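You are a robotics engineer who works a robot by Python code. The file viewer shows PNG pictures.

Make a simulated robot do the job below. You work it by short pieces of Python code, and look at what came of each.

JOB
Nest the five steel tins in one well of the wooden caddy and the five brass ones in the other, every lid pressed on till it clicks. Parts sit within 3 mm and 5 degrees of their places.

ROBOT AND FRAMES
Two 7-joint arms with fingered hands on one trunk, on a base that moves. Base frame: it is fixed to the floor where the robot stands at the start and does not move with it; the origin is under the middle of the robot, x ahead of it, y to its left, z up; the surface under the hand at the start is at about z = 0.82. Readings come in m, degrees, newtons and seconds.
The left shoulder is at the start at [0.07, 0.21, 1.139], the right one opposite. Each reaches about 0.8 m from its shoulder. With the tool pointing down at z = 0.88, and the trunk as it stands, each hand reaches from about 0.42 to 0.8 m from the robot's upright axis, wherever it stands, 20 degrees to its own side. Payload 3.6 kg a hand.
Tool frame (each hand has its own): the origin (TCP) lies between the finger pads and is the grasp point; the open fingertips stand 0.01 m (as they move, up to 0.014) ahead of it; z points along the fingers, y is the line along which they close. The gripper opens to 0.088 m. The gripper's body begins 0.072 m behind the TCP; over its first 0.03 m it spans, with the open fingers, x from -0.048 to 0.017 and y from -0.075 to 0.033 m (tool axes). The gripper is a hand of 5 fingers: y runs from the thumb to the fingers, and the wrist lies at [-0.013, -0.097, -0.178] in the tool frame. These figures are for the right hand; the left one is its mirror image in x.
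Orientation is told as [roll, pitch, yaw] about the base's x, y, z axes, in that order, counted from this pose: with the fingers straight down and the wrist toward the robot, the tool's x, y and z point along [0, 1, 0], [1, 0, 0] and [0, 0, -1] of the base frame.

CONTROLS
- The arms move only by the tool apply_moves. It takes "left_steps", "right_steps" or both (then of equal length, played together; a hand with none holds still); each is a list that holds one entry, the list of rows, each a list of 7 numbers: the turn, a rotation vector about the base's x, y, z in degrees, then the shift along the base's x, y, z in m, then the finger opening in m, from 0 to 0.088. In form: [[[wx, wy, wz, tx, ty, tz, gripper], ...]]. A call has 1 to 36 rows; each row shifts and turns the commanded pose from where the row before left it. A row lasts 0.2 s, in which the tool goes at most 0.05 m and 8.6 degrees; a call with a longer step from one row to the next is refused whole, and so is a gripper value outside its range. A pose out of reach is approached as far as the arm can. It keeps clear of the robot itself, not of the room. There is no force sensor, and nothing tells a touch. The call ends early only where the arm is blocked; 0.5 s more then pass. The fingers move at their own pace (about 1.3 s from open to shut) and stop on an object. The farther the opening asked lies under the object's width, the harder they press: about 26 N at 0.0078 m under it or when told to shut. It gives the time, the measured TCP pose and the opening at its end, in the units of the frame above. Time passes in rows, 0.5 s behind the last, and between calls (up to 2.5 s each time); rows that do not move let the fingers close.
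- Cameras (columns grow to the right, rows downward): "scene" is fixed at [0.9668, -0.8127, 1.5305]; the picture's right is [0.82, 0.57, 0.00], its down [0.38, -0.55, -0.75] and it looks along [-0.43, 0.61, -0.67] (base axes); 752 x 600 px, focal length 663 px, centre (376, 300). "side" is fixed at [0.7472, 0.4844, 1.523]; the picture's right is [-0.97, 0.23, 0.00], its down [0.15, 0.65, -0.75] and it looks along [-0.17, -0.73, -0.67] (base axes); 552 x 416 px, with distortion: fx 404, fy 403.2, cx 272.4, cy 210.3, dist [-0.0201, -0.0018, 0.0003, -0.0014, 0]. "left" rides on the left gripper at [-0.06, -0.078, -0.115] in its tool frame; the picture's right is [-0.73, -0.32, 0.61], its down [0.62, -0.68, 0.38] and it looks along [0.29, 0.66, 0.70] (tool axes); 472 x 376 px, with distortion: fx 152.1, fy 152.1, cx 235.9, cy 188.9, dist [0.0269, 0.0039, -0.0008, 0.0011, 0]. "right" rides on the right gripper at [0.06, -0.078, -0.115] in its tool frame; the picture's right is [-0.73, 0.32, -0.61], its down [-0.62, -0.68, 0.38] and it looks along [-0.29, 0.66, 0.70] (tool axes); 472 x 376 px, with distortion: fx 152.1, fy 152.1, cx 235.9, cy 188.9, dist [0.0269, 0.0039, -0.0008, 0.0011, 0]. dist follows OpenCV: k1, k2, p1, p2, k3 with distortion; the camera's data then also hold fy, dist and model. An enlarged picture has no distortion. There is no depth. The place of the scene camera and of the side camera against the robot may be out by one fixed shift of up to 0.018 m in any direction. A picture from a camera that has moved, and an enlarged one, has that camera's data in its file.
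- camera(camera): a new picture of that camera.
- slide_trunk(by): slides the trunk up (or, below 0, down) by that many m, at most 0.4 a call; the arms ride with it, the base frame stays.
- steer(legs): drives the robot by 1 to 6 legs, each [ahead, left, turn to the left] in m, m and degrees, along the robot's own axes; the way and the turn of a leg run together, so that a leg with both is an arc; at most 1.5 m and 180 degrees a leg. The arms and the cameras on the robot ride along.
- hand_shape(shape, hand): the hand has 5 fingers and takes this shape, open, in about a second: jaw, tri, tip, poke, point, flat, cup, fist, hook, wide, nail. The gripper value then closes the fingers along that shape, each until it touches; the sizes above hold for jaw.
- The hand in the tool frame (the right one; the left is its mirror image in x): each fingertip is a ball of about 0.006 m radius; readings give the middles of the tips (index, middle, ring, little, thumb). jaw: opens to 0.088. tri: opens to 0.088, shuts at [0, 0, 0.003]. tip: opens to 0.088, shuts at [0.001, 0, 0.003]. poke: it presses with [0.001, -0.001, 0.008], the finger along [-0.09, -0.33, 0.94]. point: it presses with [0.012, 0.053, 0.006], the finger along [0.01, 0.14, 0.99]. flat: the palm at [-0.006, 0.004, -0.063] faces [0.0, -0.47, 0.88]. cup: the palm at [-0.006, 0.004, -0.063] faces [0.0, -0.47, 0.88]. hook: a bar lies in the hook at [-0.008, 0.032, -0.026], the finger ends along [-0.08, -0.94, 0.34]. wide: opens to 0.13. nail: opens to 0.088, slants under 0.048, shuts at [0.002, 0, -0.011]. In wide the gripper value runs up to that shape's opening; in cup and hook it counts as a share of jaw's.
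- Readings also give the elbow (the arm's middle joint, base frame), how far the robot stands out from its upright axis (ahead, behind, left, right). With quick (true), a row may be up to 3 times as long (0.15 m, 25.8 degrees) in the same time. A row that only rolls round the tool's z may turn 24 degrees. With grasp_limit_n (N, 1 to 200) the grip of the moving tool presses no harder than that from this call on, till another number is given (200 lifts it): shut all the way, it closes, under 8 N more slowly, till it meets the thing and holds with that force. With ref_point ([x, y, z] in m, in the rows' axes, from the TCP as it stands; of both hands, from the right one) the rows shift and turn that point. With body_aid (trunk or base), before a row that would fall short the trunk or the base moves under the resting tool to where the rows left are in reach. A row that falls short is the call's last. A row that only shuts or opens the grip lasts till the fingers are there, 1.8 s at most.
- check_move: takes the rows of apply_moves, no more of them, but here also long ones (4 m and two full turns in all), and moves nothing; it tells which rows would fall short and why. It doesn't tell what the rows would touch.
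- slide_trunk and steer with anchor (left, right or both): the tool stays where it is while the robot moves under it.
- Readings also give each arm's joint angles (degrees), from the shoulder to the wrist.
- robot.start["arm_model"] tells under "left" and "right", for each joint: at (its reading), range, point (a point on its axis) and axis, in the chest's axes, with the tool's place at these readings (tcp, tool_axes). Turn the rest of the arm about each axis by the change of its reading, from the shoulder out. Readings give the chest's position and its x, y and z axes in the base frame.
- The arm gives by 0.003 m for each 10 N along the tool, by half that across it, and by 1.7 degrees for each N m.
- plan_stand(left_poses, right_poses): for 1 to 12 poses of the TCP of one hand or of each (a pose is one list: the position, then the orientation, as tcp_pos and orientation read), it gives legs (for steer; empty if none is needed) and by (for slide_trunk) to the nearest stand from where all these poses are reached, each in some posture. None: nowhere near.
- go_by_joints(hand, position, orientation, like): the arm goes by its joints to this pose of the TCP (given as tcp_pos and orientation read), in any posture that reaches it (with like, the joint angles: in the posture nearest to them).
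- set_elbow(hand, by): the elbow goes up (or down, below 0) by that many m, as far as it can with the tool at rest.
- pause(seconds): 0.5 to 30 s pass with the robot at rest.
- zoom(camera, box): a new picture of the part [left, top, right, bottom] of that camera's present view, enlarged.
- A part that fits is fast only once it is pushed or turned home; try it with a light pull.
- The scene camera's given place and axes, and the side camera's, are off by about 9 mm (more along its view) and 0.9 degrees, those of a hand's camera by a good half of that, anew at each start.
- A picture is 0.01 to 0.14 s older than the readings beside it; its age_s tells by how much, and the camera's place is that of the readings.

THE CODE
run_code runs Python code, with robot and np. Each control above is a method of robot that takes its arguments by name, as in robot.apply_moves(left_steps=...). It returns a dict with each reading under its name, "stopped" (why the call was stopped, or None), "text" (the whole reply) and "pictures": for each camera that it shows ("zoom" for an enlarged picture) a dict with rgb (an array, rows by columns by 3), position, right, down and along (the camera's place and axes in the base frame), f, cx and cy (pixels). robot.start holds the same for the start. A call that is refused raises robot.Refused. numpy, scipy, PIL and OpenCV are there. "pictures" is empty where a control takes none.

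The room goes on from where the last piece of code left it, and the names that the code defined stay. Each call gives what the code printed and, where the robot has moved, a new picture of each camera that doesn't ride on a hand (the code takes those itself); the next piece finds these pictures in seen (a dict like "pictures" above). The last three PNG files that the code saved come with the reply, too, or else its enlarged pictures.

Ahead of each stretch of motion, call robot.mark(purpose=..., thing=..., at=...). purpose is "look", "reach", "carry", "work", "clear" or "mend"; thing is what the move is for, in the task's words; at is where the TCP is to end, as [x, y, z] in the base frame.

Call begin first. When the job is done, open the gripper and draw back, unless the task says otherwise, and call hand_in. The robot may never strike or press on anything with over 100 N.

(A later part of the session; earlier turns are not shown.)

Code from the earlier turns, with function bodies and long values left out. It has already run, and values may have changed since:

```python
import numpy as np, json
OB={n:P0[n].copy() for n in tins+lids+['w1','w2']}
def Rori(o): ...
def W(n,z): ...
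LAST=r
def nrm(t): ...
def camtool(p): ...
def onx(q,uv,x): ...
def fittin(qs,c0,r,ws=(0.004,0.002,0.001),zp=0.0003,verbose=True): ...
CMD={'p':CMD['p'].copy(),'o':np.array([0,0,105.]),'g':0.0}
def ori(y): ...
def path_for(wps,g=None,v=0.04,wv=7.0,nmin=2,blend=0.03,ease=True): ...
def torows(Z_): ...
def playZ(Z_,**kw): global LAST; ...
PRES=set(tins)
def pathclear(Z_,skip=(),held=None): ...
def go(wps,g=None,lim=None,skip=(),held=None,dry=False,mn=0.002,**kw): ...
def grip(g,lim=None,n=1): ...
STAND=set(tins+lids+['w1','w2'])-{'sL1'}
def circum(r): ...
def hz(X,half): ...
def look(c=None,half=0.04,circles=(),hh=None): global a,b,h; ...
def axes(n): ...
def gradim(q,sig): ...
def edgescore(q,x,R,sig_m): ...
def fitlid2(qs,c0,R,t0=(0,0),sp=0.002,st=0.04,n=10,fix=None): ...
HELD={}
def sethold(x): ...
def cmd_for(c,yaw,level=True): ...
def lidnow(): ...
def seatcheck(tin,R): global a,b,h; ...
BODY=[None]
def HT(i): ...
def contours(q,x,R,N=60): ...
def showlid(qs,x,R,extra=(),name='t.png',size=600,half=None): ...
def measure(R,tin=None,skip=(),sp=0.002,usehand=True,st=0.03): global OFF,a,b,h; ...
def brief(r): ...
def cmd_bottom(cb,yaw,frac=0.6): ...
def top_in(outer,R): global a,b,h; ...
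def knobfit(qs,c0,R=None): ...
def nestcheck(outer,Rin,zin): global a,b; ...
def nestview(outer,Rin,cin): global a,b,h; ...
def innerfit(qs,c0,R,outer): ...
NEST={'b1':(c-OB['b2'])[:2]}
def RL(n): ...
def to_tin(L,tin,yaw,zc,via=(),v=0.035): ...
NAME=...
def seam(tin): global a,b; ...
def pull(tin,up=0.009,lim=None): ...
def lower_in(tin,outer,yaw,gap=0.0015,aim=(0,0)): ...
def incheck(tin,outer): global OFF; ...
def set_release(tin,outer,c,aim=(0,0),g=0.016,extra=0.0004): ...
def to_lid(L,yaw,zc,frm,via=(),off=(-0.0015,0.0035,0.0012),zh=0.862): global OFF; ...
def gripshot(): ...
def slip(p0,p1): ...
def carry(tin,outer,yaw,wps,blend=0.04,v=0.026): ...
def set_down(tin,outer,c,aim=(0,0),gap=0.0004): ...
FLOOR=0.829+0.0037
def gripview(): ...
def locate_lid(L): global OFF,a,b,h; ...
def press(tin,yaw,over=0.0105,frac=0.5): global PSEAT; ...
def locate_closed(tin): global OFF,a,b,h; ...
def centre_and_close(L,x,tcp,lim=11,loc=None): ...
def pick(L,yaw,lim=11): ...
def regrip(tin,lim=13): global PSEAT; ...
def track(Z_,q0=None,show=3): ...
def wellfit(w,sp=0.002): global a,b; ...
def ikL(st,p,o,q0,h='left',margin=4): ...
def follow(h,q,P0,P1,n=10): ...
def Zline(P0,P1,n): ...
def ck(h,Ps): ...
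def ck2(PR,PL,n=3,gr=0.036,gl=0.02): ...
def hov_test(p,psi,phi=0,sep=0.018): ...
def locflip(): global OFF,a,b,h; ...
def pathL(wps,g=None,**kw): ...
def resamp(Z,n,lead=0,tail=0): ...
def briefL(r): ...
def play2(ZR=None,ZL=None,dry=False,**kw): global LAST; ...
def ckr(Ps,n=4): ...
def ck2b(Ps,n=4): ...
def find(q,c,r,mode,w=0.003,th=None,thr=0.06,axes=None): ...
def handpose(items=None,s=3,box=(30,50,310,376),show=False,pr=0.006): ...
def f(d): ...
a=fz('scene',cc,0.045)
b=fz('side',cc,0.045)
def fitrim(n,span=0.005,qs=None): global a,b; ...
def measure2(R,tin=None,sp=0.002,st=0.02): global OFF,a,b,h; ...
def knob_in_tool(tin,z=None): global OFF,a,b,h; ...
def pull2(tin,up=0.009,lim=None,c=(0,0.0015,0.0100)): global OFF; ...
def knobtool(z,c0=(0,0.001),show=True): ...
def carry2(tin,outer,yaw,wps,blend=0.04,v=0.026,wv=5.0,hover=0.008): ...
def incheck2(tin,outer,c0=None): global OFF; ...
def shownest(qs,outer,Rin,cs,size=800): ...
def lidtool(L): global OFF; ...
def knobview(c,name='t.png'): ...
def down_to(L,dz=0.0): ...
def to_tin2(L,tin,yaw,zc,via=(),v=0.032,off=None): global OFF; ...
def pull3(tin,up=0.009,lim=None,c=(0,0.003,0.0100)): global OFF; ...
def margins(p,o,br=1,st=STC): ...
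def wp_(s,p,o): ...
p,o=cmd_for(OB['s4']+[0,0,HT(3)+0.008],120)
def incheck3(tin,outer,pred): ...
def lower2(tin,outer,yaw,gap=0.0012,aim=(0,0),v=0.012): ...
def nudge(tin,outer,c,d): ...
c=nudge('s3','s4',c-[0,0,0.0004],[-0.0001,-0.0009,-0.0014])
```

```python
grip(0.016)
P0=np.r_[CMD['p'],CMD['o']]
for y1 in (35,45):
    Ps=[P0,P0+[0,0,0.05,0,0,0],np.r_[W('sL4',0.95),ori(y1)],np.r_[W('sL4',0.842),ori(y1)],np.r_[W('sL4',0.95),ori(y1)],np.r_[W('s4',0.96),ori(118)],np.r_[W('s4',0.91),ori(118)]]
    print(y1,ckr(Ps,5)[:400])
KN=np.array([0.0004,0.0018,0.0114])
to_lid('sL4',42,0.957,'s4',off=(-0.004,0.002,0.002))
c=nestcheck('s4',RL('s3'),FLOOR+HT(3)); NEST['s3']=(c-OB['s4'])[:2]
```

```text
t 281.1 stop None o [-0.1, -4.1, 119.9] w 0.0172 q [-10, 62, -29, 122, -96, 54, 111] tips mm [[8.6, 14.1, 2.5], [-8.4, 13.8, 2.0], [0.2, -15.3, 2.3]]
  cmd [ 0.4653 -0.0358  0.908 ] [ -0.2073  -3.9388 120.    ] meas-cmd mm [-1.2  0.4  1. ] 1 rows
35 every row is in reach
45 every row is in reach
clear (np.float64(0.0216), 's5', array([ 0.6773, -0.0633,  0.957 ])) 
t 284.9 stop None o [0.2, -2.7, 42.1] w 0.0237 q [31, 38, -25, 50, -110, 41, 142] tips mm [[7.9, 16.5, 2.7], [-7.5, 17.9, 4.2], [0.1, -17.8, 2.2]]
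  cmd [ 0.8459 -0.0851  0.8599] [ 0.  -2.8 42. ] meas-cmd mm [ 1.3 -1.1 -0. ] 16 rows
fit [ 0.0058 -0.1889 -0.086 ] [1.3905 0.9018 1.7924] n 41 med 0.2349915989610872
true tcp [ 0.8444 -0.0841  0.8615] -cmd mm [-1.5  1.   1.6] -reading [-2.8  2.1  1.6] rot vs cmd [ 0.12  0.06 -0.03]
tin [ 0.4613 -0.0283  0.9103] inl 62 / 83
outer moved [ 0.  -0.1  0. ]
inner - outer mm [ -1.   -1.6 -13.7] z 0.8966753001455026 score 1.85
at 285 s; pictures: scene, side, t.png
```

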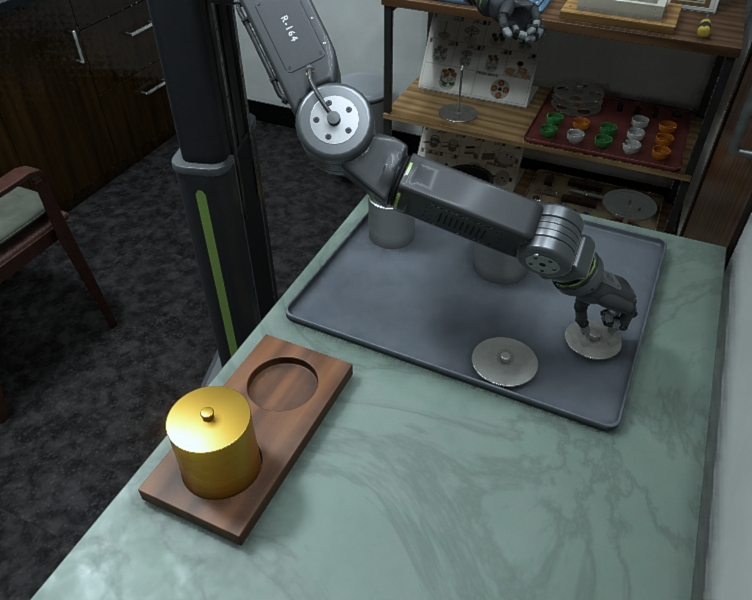

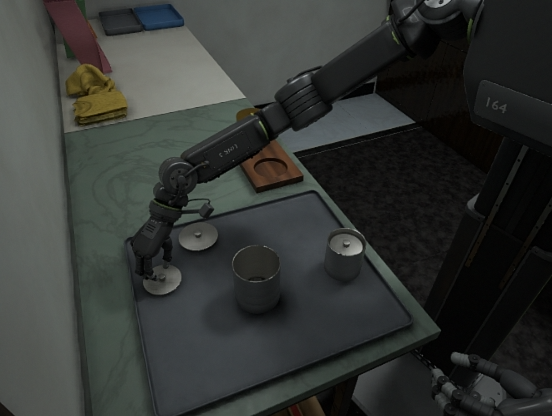

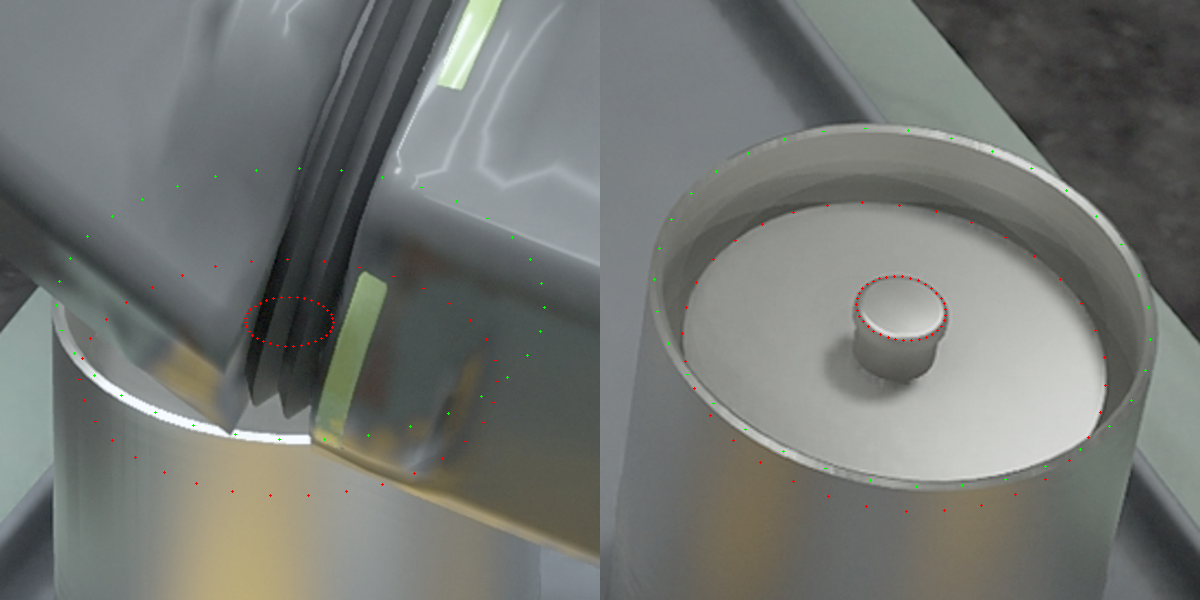

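```python
NEST['s3']=np.array([-0.0003,-0.0004])
OFF=np.array([-0.003,0.0015,0.0020]); e=down_to('sL4')
```

```text
clear (np.float64(0.0674), 's5', array([ 0.8445, -0.085 ,  0.8444])) 
t 286.2 stop None o [0.1, -2.7, 42.1] w 0.0208 q [31, 36, -25, 47, -108, 39, 138] tips mm [[8.2, 16.1, 3.9], [-7.2, 15.9, 3.0], [0.0, -17.2, 2.8]]
  cmd [ 0.8445 -0.085   0.8444] [ 0.  -2.8 42. ] meas-cmd mm [ 0.6 -0.8 -0.3] 4 rows
fit [ 0.0138 -0.0708 -0.1551] [-0.7399  0.0644  0.6275] n 31 med 0.24993430193616448
true tcp [ 0.8415 -0.0832  0.8456] -cmd mm [-3.   1.8  1.2] -reading [-3.6  2.6  1.5] rot vs cmd [ 0.1   0.12 -0.04]
lid in tool [ 0.2  1.7 10.6] err [-0.2 -0.1 -0.8]
at 286 s; pictures: scene, side, t.png
```

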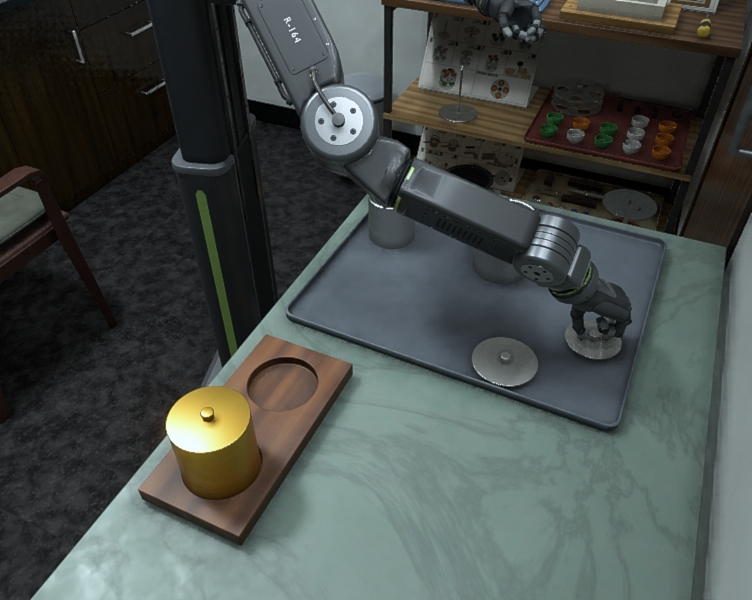

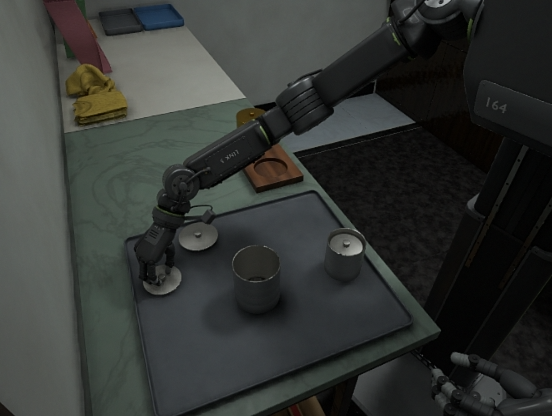

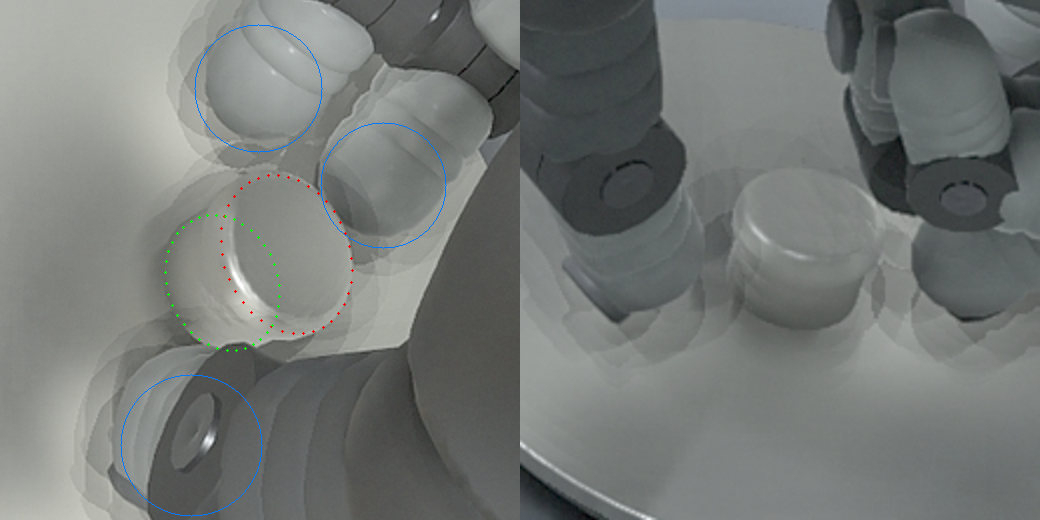

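```python
grip(0.0,lim=11); cc=circum(LAST); print(cc)
assert abs(cc[0][0])<2.5 and cc[1]<13.5
STAND.discard('sL4'); BODY[0]=None; HELD['c']=np.array([0.0003,0.0018,0.0103]); HELD['n']=Rori(CMD['o']).T@np.array([0,0,1.])
robot.mark(purpose='carry',thing=NAME['sL4']+' onto its tin',at=[float(v) for v in W('s4',0.923)])
playZ(path_for([(CMD['p']+[0,0,0.012],CMD['o'])],v=0.004)); print(circum(LAST))
x=measure2(RL('sL4'),None); knobview(HELD['c'],'t2.png')
```

```text
t 287.2 stop None o [0.1, -2.7, 42.1] w 0.0097 q [31, 36, -25, 47, -108, 39, 138] tips mm [[7.5, 9.8, 3.4], [-7.5, 12.1, 2.6], [-0.8, -9.8, 2.0]]
  cmd [ 0.8445 -0.085   0.8444] [ 0.  -2.8 42. ] meas-cmd mm [ 0.5 -0.8 -0.5] 1 rows
(array([-1.4,  2. ]), np.float64(11.8))
t 288.8 stop None o [0.1, -2.7, 42.1] w 0.0093 q [30, 38, -26, 51, -110, 40, 142] tips mm [[7.5, 9.8, 3.4], [-8.8, 12.4, 2.6], [0.4, -8.8, 2.1]]
  cmd [ 0.8445 -0.085   0.8564] [ 0.  -2.8 42. ] meas-cmd mm [-1.7 -2.1 -0.3] 6 rows
(array([-2. ,  2.8]), np.float64(11.8))
lid [ 0.8426 -0.082   0.8471] tilt deg [ 1.  -0.6] scores [np.float64(0.57), np.float64(0.7)] runner-up d mm [np.float64(0.0), np.float64(0.0), np.float64(0.0)]
OFF [-3.5  1.2  0.9]
at 289 s; pictures: scene, side, t.png, t2.png
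```

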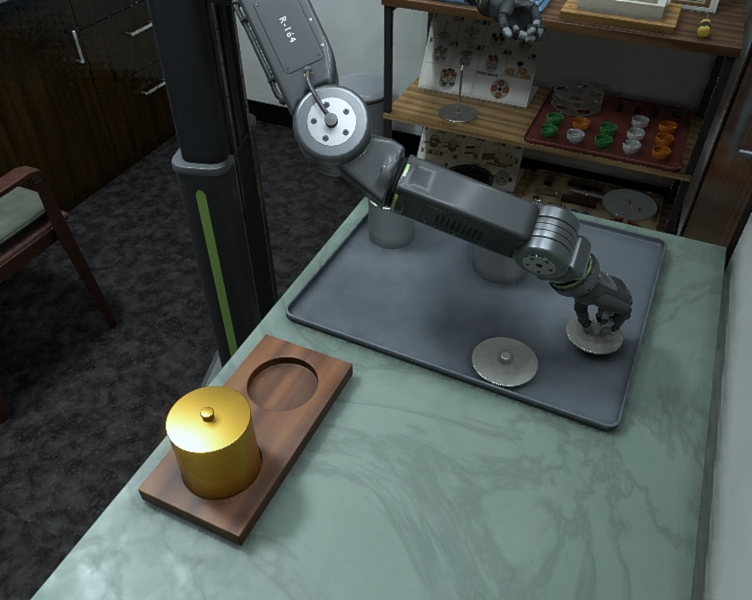

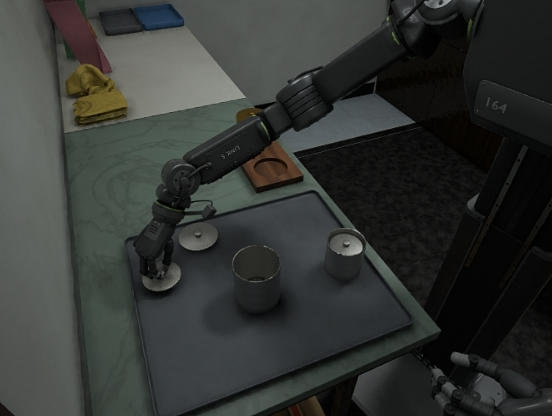

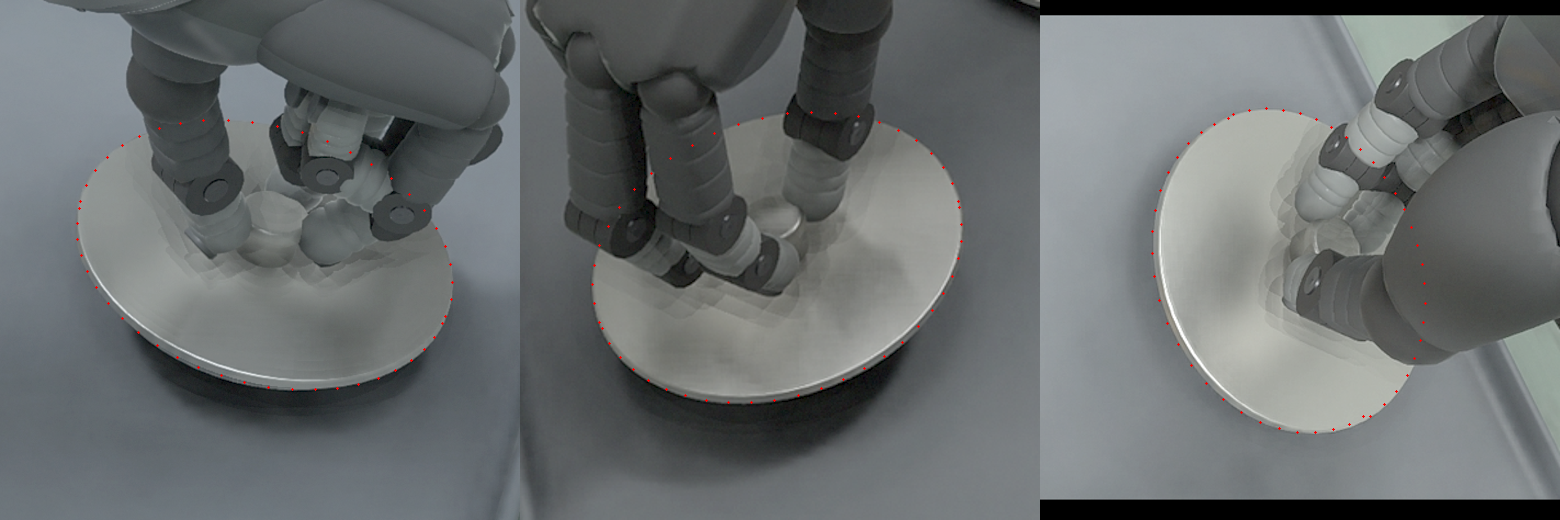

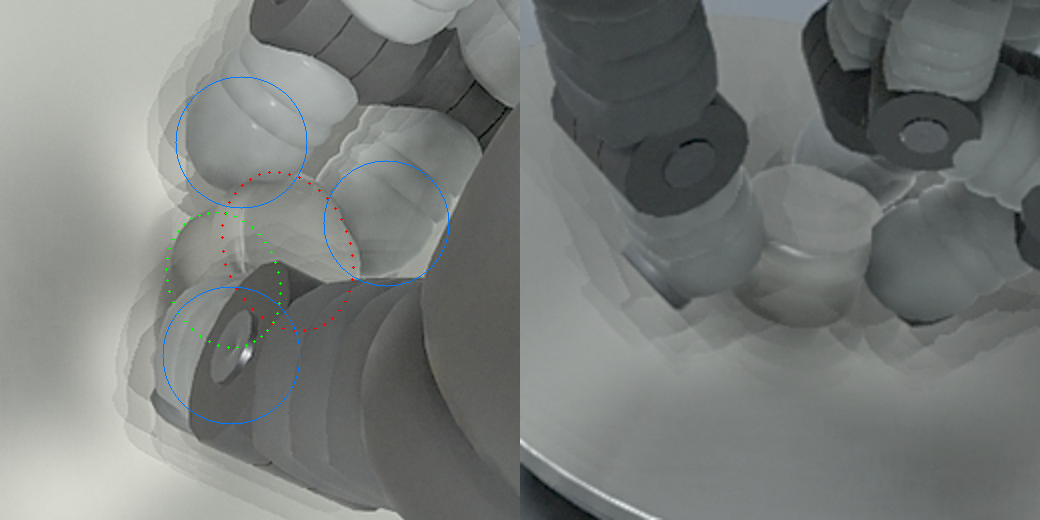

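```python
HELD['c']=np.array([-0.0003,0.0017,0.0101])
x=to_tin2('sL4','s4',118,0.952,via=[(np.array([0.66,-0.112,0.952]),ori(80))],v=0.032,off=(-0.0016,0.0036,0.0012))
```

```text
clear (np.float64(0.0385), 's5', array([ 0.6229, -0.0973,  0.952 ])) (np.float64(0.0157), 's5', array([ 0.6303, -0.0995,  0.9519]))
t 293.0 stop None o [-0.9, -3.1, 117.8] w 0.0084 q [-13, 66, -26, 127, -98, 53, 117] tips mm [[8.0, 10.1, 3.3], [-7.8, 10.9, 4.0], [0.8, -10.4, 2.0]]
  cmd [ 0.4636 -0.0341  0.9321] [ -1.0874  -3.1787 118.    ] meas-cmd mm [-1.2 -1.6  1. ] 18 rows
(array([-0.4,  1.5]), np.float64(12.0))
lid [ 0.4609 -0.03    0.9235] tilt deg [-1.2  0.1] scores [np.float64(0.71), np.float64(0.51)] runner-up d mm [np.float64(0.0), np.float64(0.0), np.float64(0.0)]
OFF [-2.   2.   1.3]
top - tin mm [-0.4 -1.6 13.1] bottom - tin [-0.2 -1.7  5.1]
at 293 s; pictures: scene, side, t.png
```

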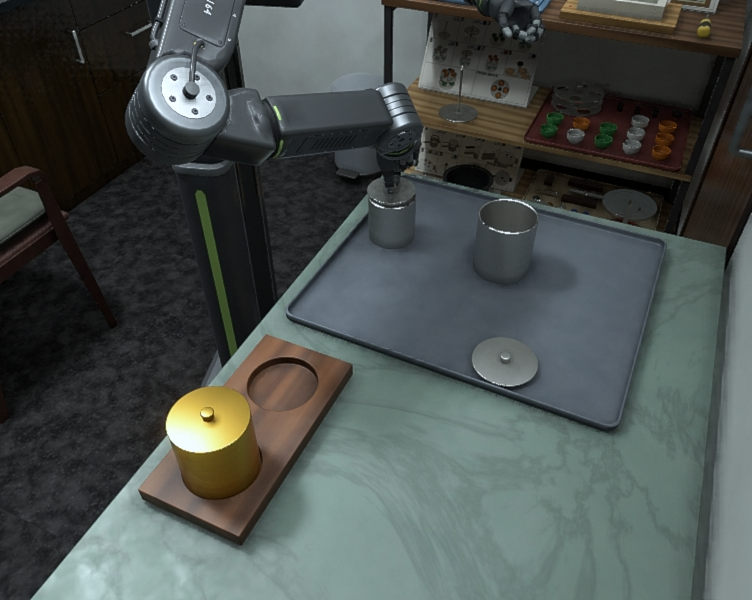

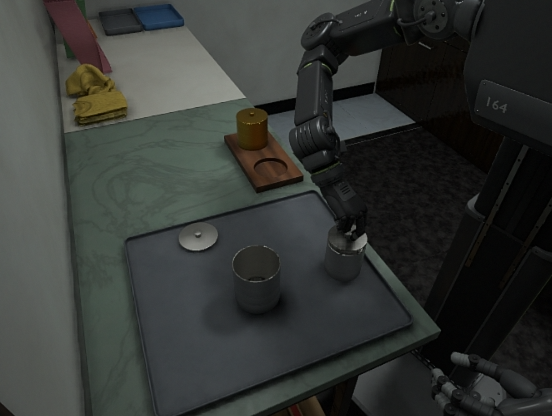

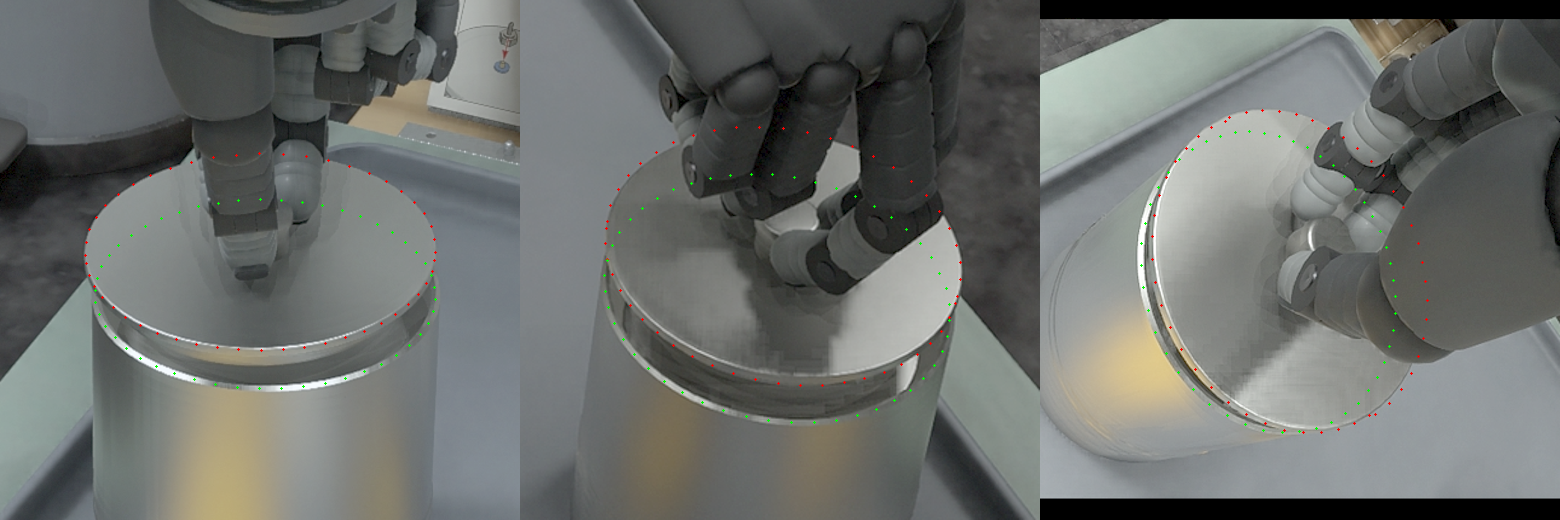

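```python
OFF=OFF+[0.0001,0.001,0]
press('s4',118,frac=0.6); print(circum(LAST))
```

```text
t 294.9 stop None o [-0.5, -3.3, 117.6] w 0.009 q [-12, 63, -27, 125, -98, 54, 115] tips mm [[8.0, 10.1, 3.3], [-8.1, 12.4, 2.6], [-0.1, -7.4, 2.3]]
  cmd [ 0.464  -0.0335  0.9109] [ -0.4547  -3.5539 118.    ] meas-cmd mm [-1.1 -1.4  9.3] 9 rows
(array([-1.1,  3.7]), np.float64(11.1))
at 295 s; pictures: scene, side, t2.png
```

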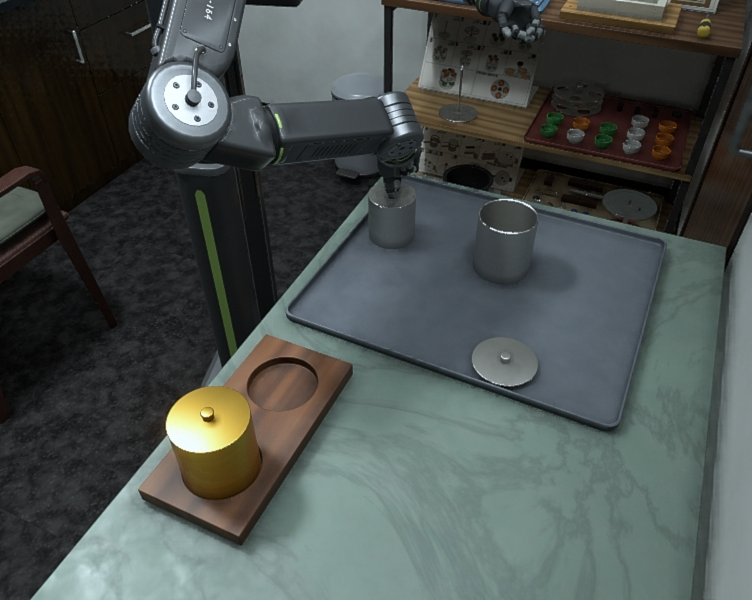

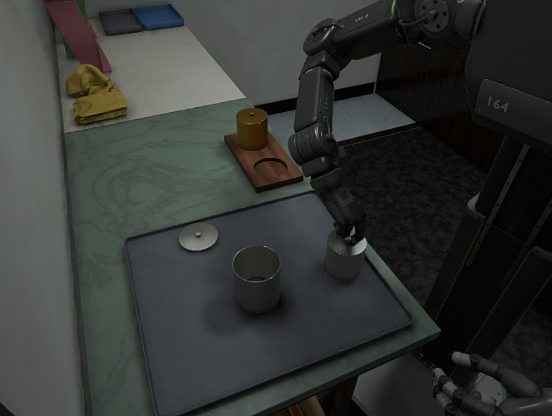

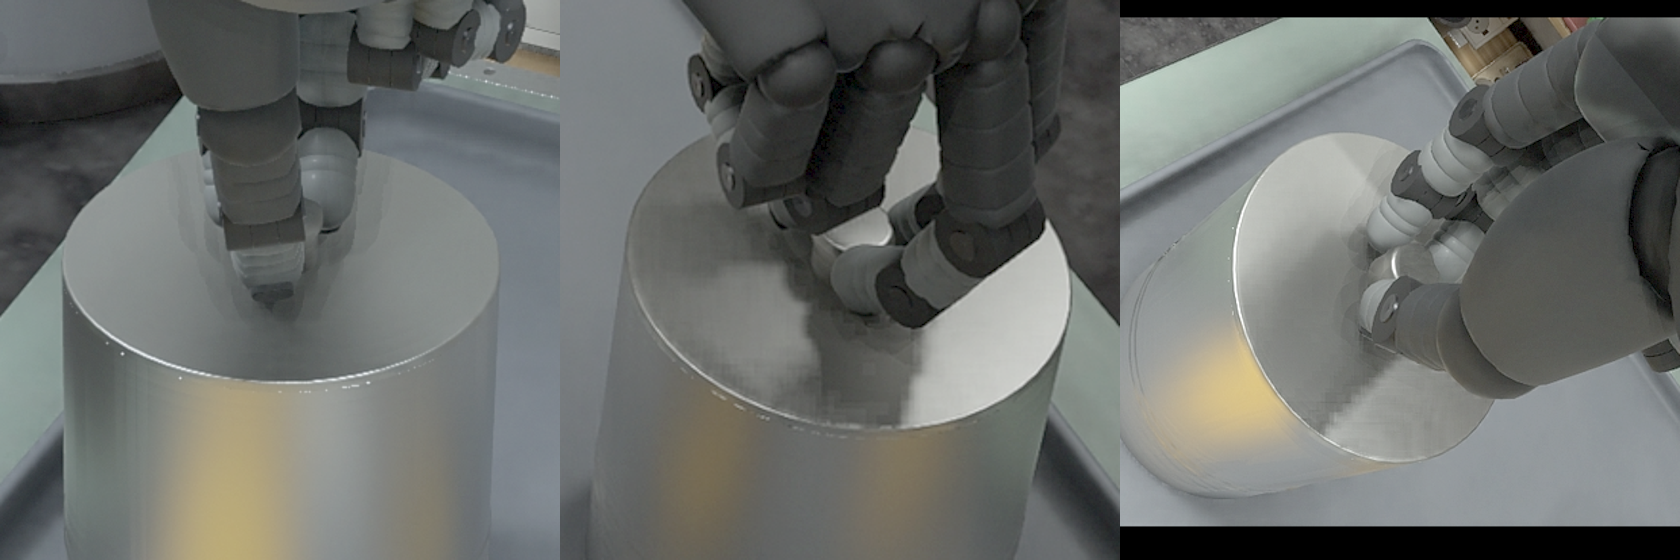

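```python
x=pull3('s4',lim=13,c=(-0.0005,0.003,0.0100)); knobview(HELD['c'],'t2.png')
hh=hz(x[:3]-[0,0,0.04],0.10); y=fitlid2([hh],x[:3],RL('s4'),t0=x[3:],sp=0.002,st=0.004,n=6); print('in tool by hand camera',np.round((y[:3]-CMD['p']-OFF)@Rori(CMD['o'])*1000,1))
```

```text
t 296.4 stop None o [-0.4, -3.5, 117.9] w 0.0082 q [-12, 65, -26, 127, -98, 54, 117] tips mm [[6.6, 9.4, 3.1], [-7.2, 12.2, 3.8], [-0.1, -7.4, 2.3]]
  cmd [ 0.464  -0.0335  0.9304] [ -0.4547  -3.5539 118.    ] meas-cmd mm [-2.7  0.   0.7] 6 rows
(array([-1.9,  3. ]), np.float64(10.6))
lid [ 0.4605 -0.0275  0.9211] tilt deg [ 0.1 -0.5] scores [np.float64(1.27), np.float64(1.11)] runner-up d mm [np.float64(0.0), np.float64(0.0), np.float64(0.0)]
OFF [-2.3  2.6  0.5]
lifted mm 8.2 hand rose [-1.6  1.4 10.9] true-reading [ 0.3  2.6 -0.2]
lid [ 0.4605 -0.0279  0.9206] tilt deg [ 0.3 -0.4] scores [np.float64(0.53)] runner-up d mm [np.float64(0.1), np.float64(0.1), np.float64(0.1)]
in tool by hand camera [-0.3  2.5 10.4]
at 297 s; pictures: scene, side, t.png, t2.png
```

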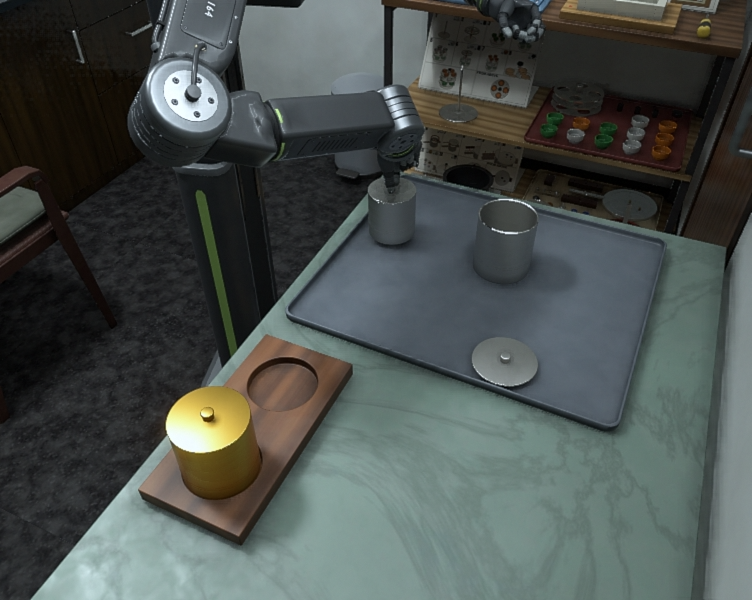

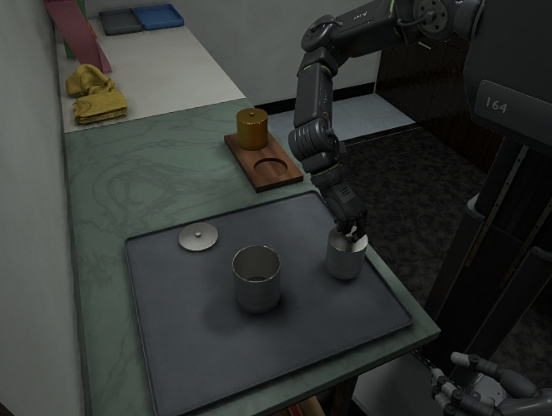

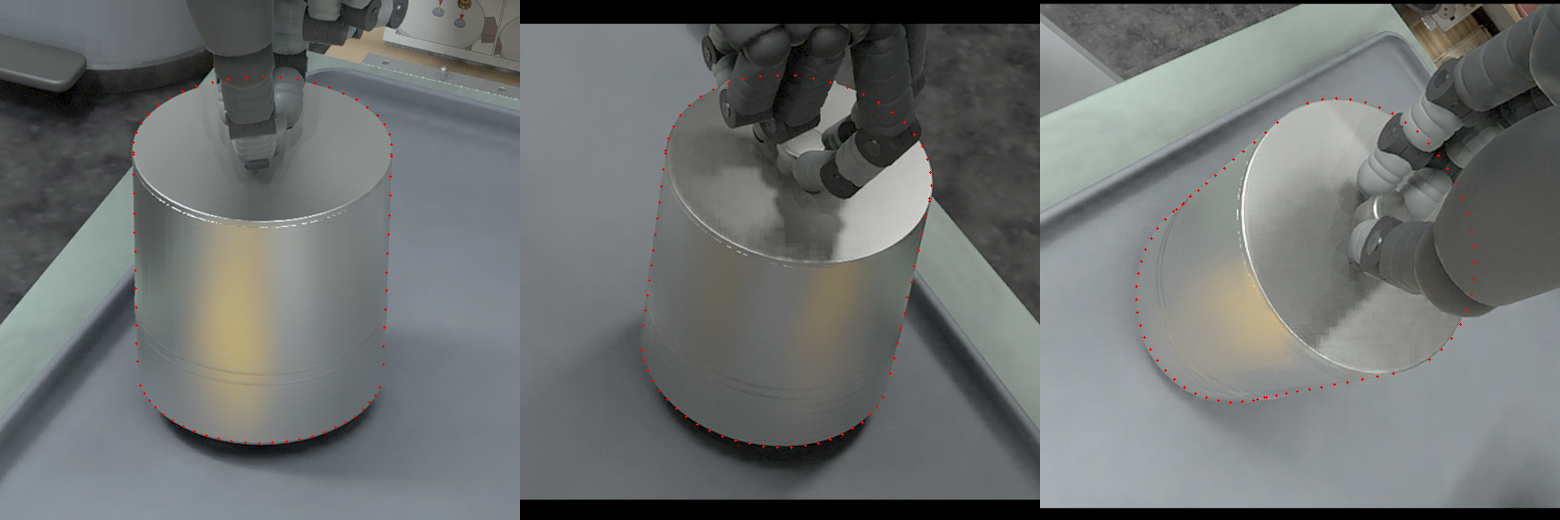

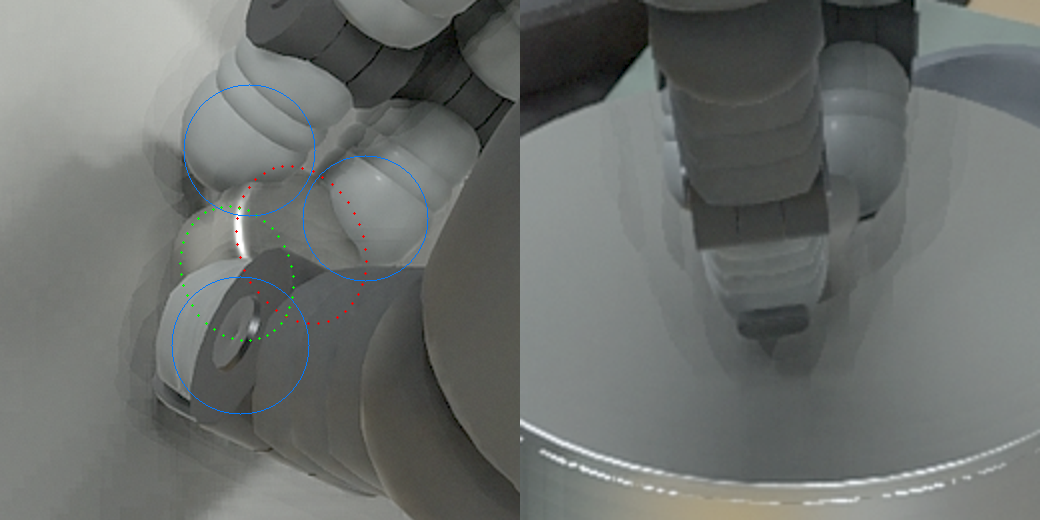

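```python
HELD['c']=np.array([-0.0003,0.0025,0.0104]); OFF=np.array([-0.002,0.003,0.0008])
def wp_(s,p,o):
    y0=CMD['o']; f=lambda k:y0+(o-y0)*k
    return [(np.r_[s[:2]+[0.012,0.002],0.965],f(0.05)),([0.545,-0.02,1.040],f(0.5)),(np.r_[p[:2],1.038],o)]
x=carry2('s4','s5',106,wp_,blend=[0.02,0.03,0.012],v=0.022)
hh=hz(x[:3]-[0,0,0.04],0.10); y=fitlid2([hh],x[:3],RL('s4'),t0=x[3:],sp=0.002,st=0.004,n=6); print('in tool by hand camera',np.round((y[:3]-CMD['p']-OFF)@Rori(CMD['o'])*1000,1)); knobview(HELD['c'],'t2.png')
```

```text
clear (np.float64(0.0913), 's5', array([ 0.6586, -0.0061,  1.0298])) (np.float64(0.0068), 's5', array([ 0.6586, -0.0061,  1.0298]))
t 300.0 stop None o [-0.3, -2.9, 105.9] w 0.0082 q [32, 61, -37, 102, -82, 70, 122] tips mm [[6.6, 9.4, 3.1], [-7.2, 12.2, 3.8], [-0.1, -7.4, 2.3]]
  cmd [ 0.6586 -0.0061  1.0298] [ -0.3434  -3.0515 106.    ] meas-cmd mm [-2.   0.6 -0.1] 14 rows
(array([-1.9,  3. ]), np.float64(10.6))
lid [0.6552 0.0009 1.0195] tilt deg [-0.8  0.8] scores [np.float64(1.44), np.float64(0.51)] runner-up d mm [np.float64(0.0), np.float64(0.1), np.float64(0.1)]
OFF [-2.8  4.  -0.1]
top - tin mm [-0.8  1.  90.8] bottom - tin [ 0.4 -0.1  7.1]
lid [0.6555 0.0016 1.0191] tilt deg [-0.4  0.5] scores [np.float64(0.71)] runner-up d mm [np.float64(0.0), np.float64(0.2), np.float64(0.2)]
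in tool by hand camera [-0.7  3.1 10.8]
at 300 s; pictures: scene, side, t.png, t2.png
```

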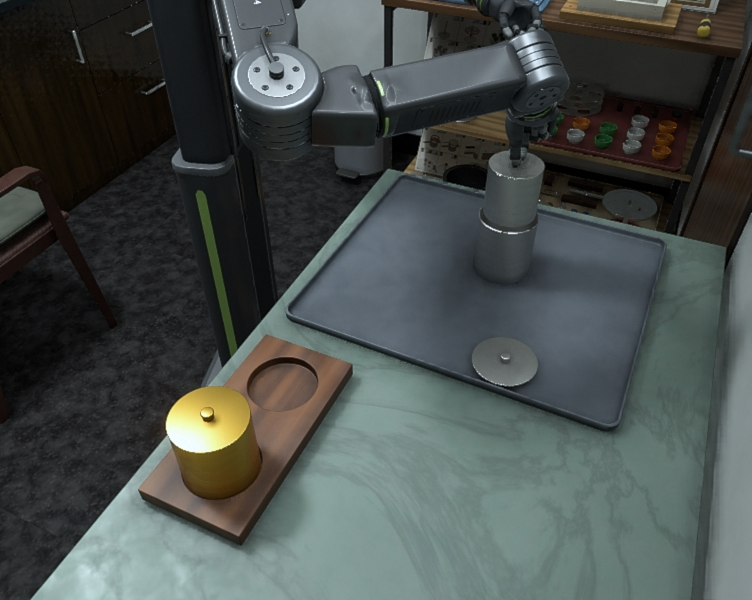

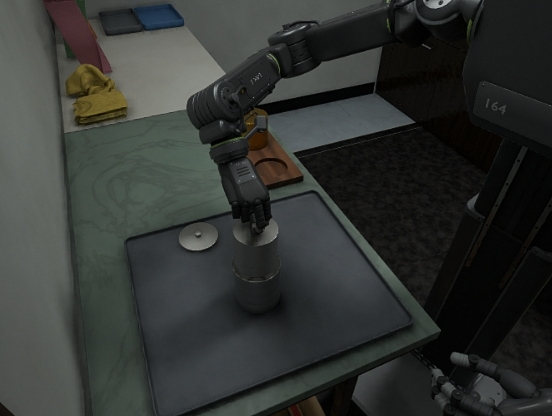

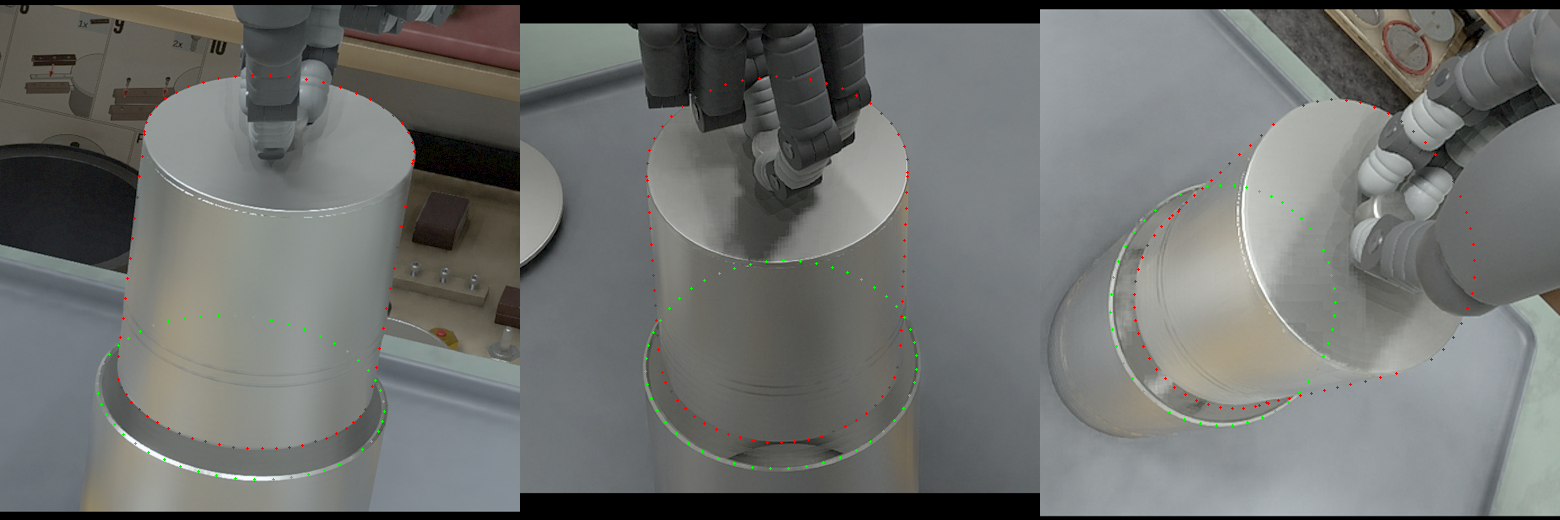

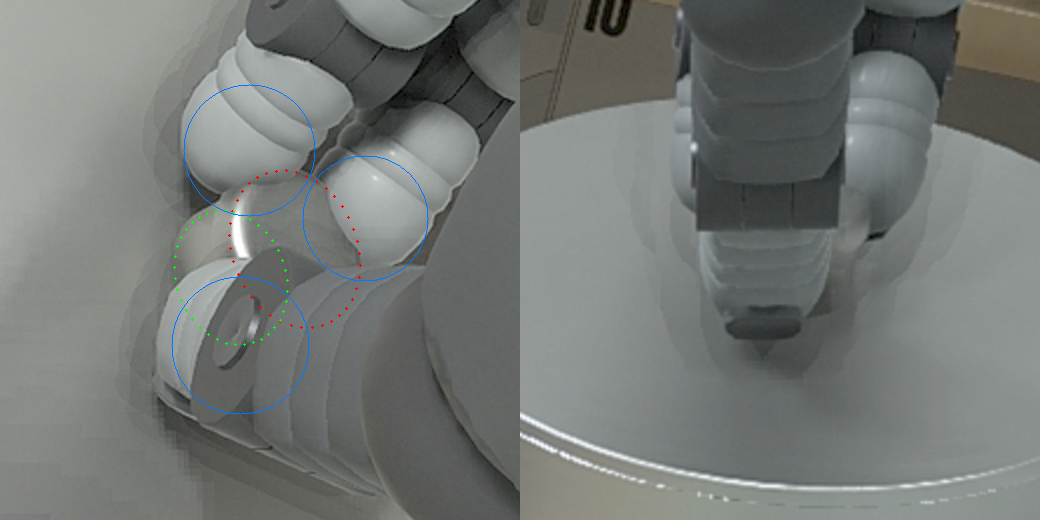

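```python
HELD['n']=Rori(CMD['o']).T@nrm(np.radians([-0.6,0.65]))
c=lower2('s4','s5',106,gap=0.0008,v=0.013)
```

```text
tin [0.6561 0.0002 0.9287] inl 70 / 85
s5 moved [-0.   0.3 -0. ]
clear (1, None, None) 
t 302.8 stop None o [0.2, -3.7, 105.9] w 0.0082 q [25, 54, -41, 90, -84, 63, 110] tips mm [[6.6, 9.4, 3.1], [-7.2, 12.2, 3.8], [-0.1, -7.4, 2.3]]
  cmd [ 0.6592 -0.0067  0.9275] [ -0.0645  -3.6046 106.    ] meas-cmd mm [-2.  -0.1  1. ] 10 rows
(array([-1.9,  3. ]), np.float64(10.6))
tin [0.6561 0.0002 0.9287] inl 68 / 92
s5 moved [ 0.  0. -0.]
model [ -0.3  -0.5 -10.4]
inner - outer mm [ -1.1  -0.4 -10.7] [np.float64(0.32), np.float64(0.27)]
over floor mm 1.6
at 303 s; pictures: scene, side, t.png
```

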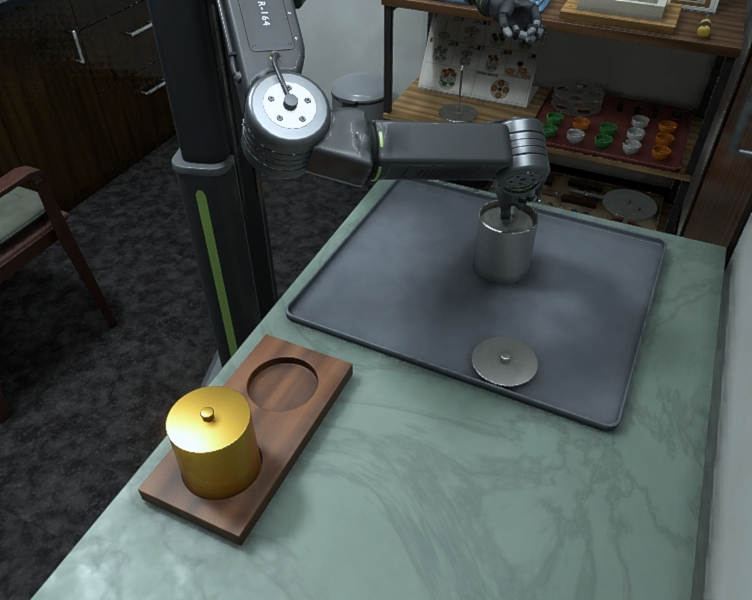

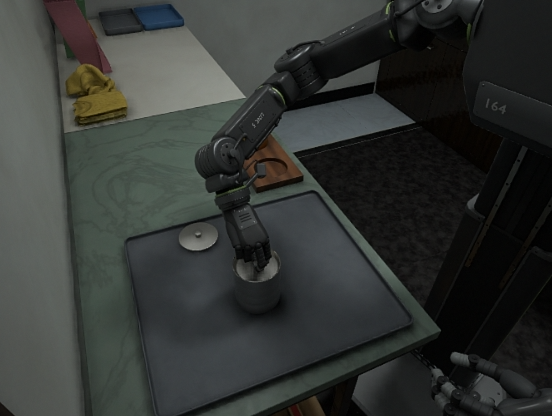

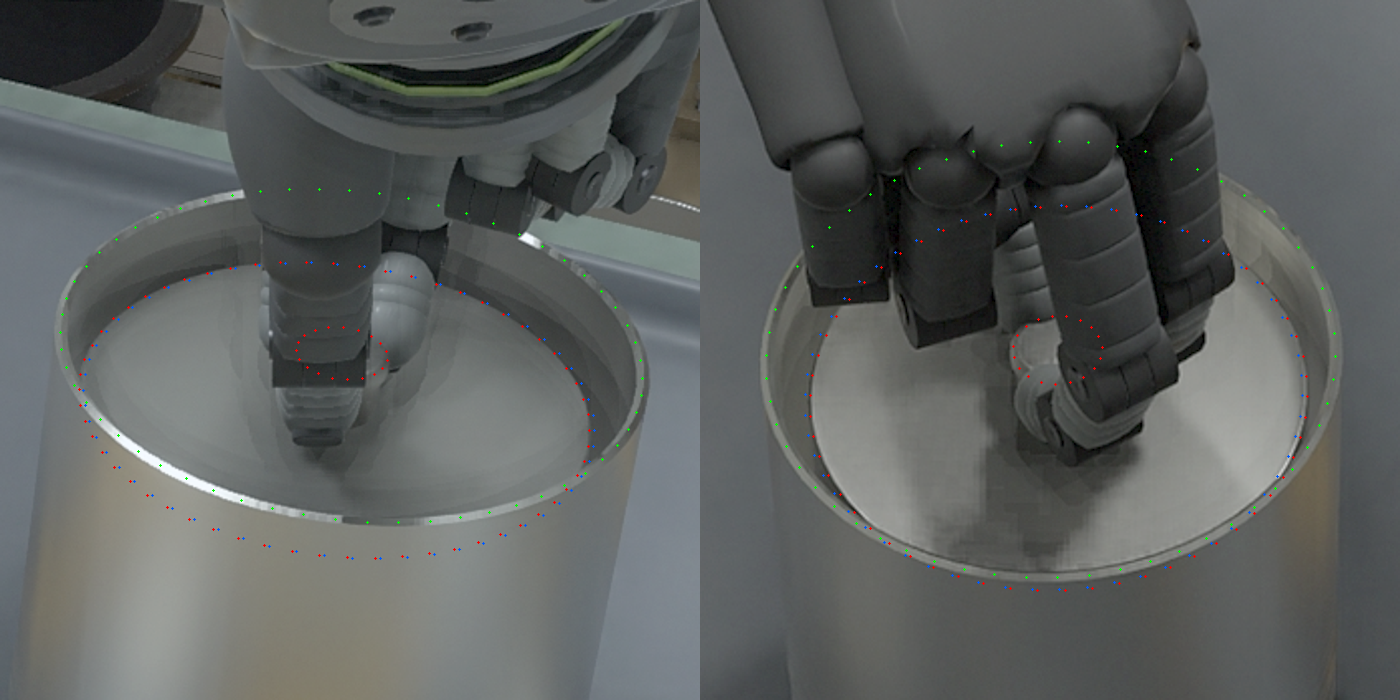

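```python
c=nudge('s4','s5',c,[0.0006,0.0002,-0.0013])
```

```text
t 303.7 stop None o [0.2, -3.7, 106.0] w 0.0082 q [25, 54, -41, 90, -84, 63, 109] tips mm [[6.6, 9.4, 3.1], [-7.2, 12.2, 3.8], [-0.1, -7.4, 2.3]]
  cmd [ 0.6598 -0.0065  0.9262] [ -0.0645  -3.6046 106.    ] meas-cmd mm [-2.  -0.1  0.9] 2 rows
tin [0.656  0.0002 0.9287] inl 67 / 94
s5 moved [-0.1  0.  -0. ]
model [ -0.4  -0.2 -12.1]
inner - outer mm [ -0.5  -1.  -11.9] [np.float64(0.31), np.float64(0.25)]
over floor mm 0.5
at 304 s; pictures: scene, side, t.png
```

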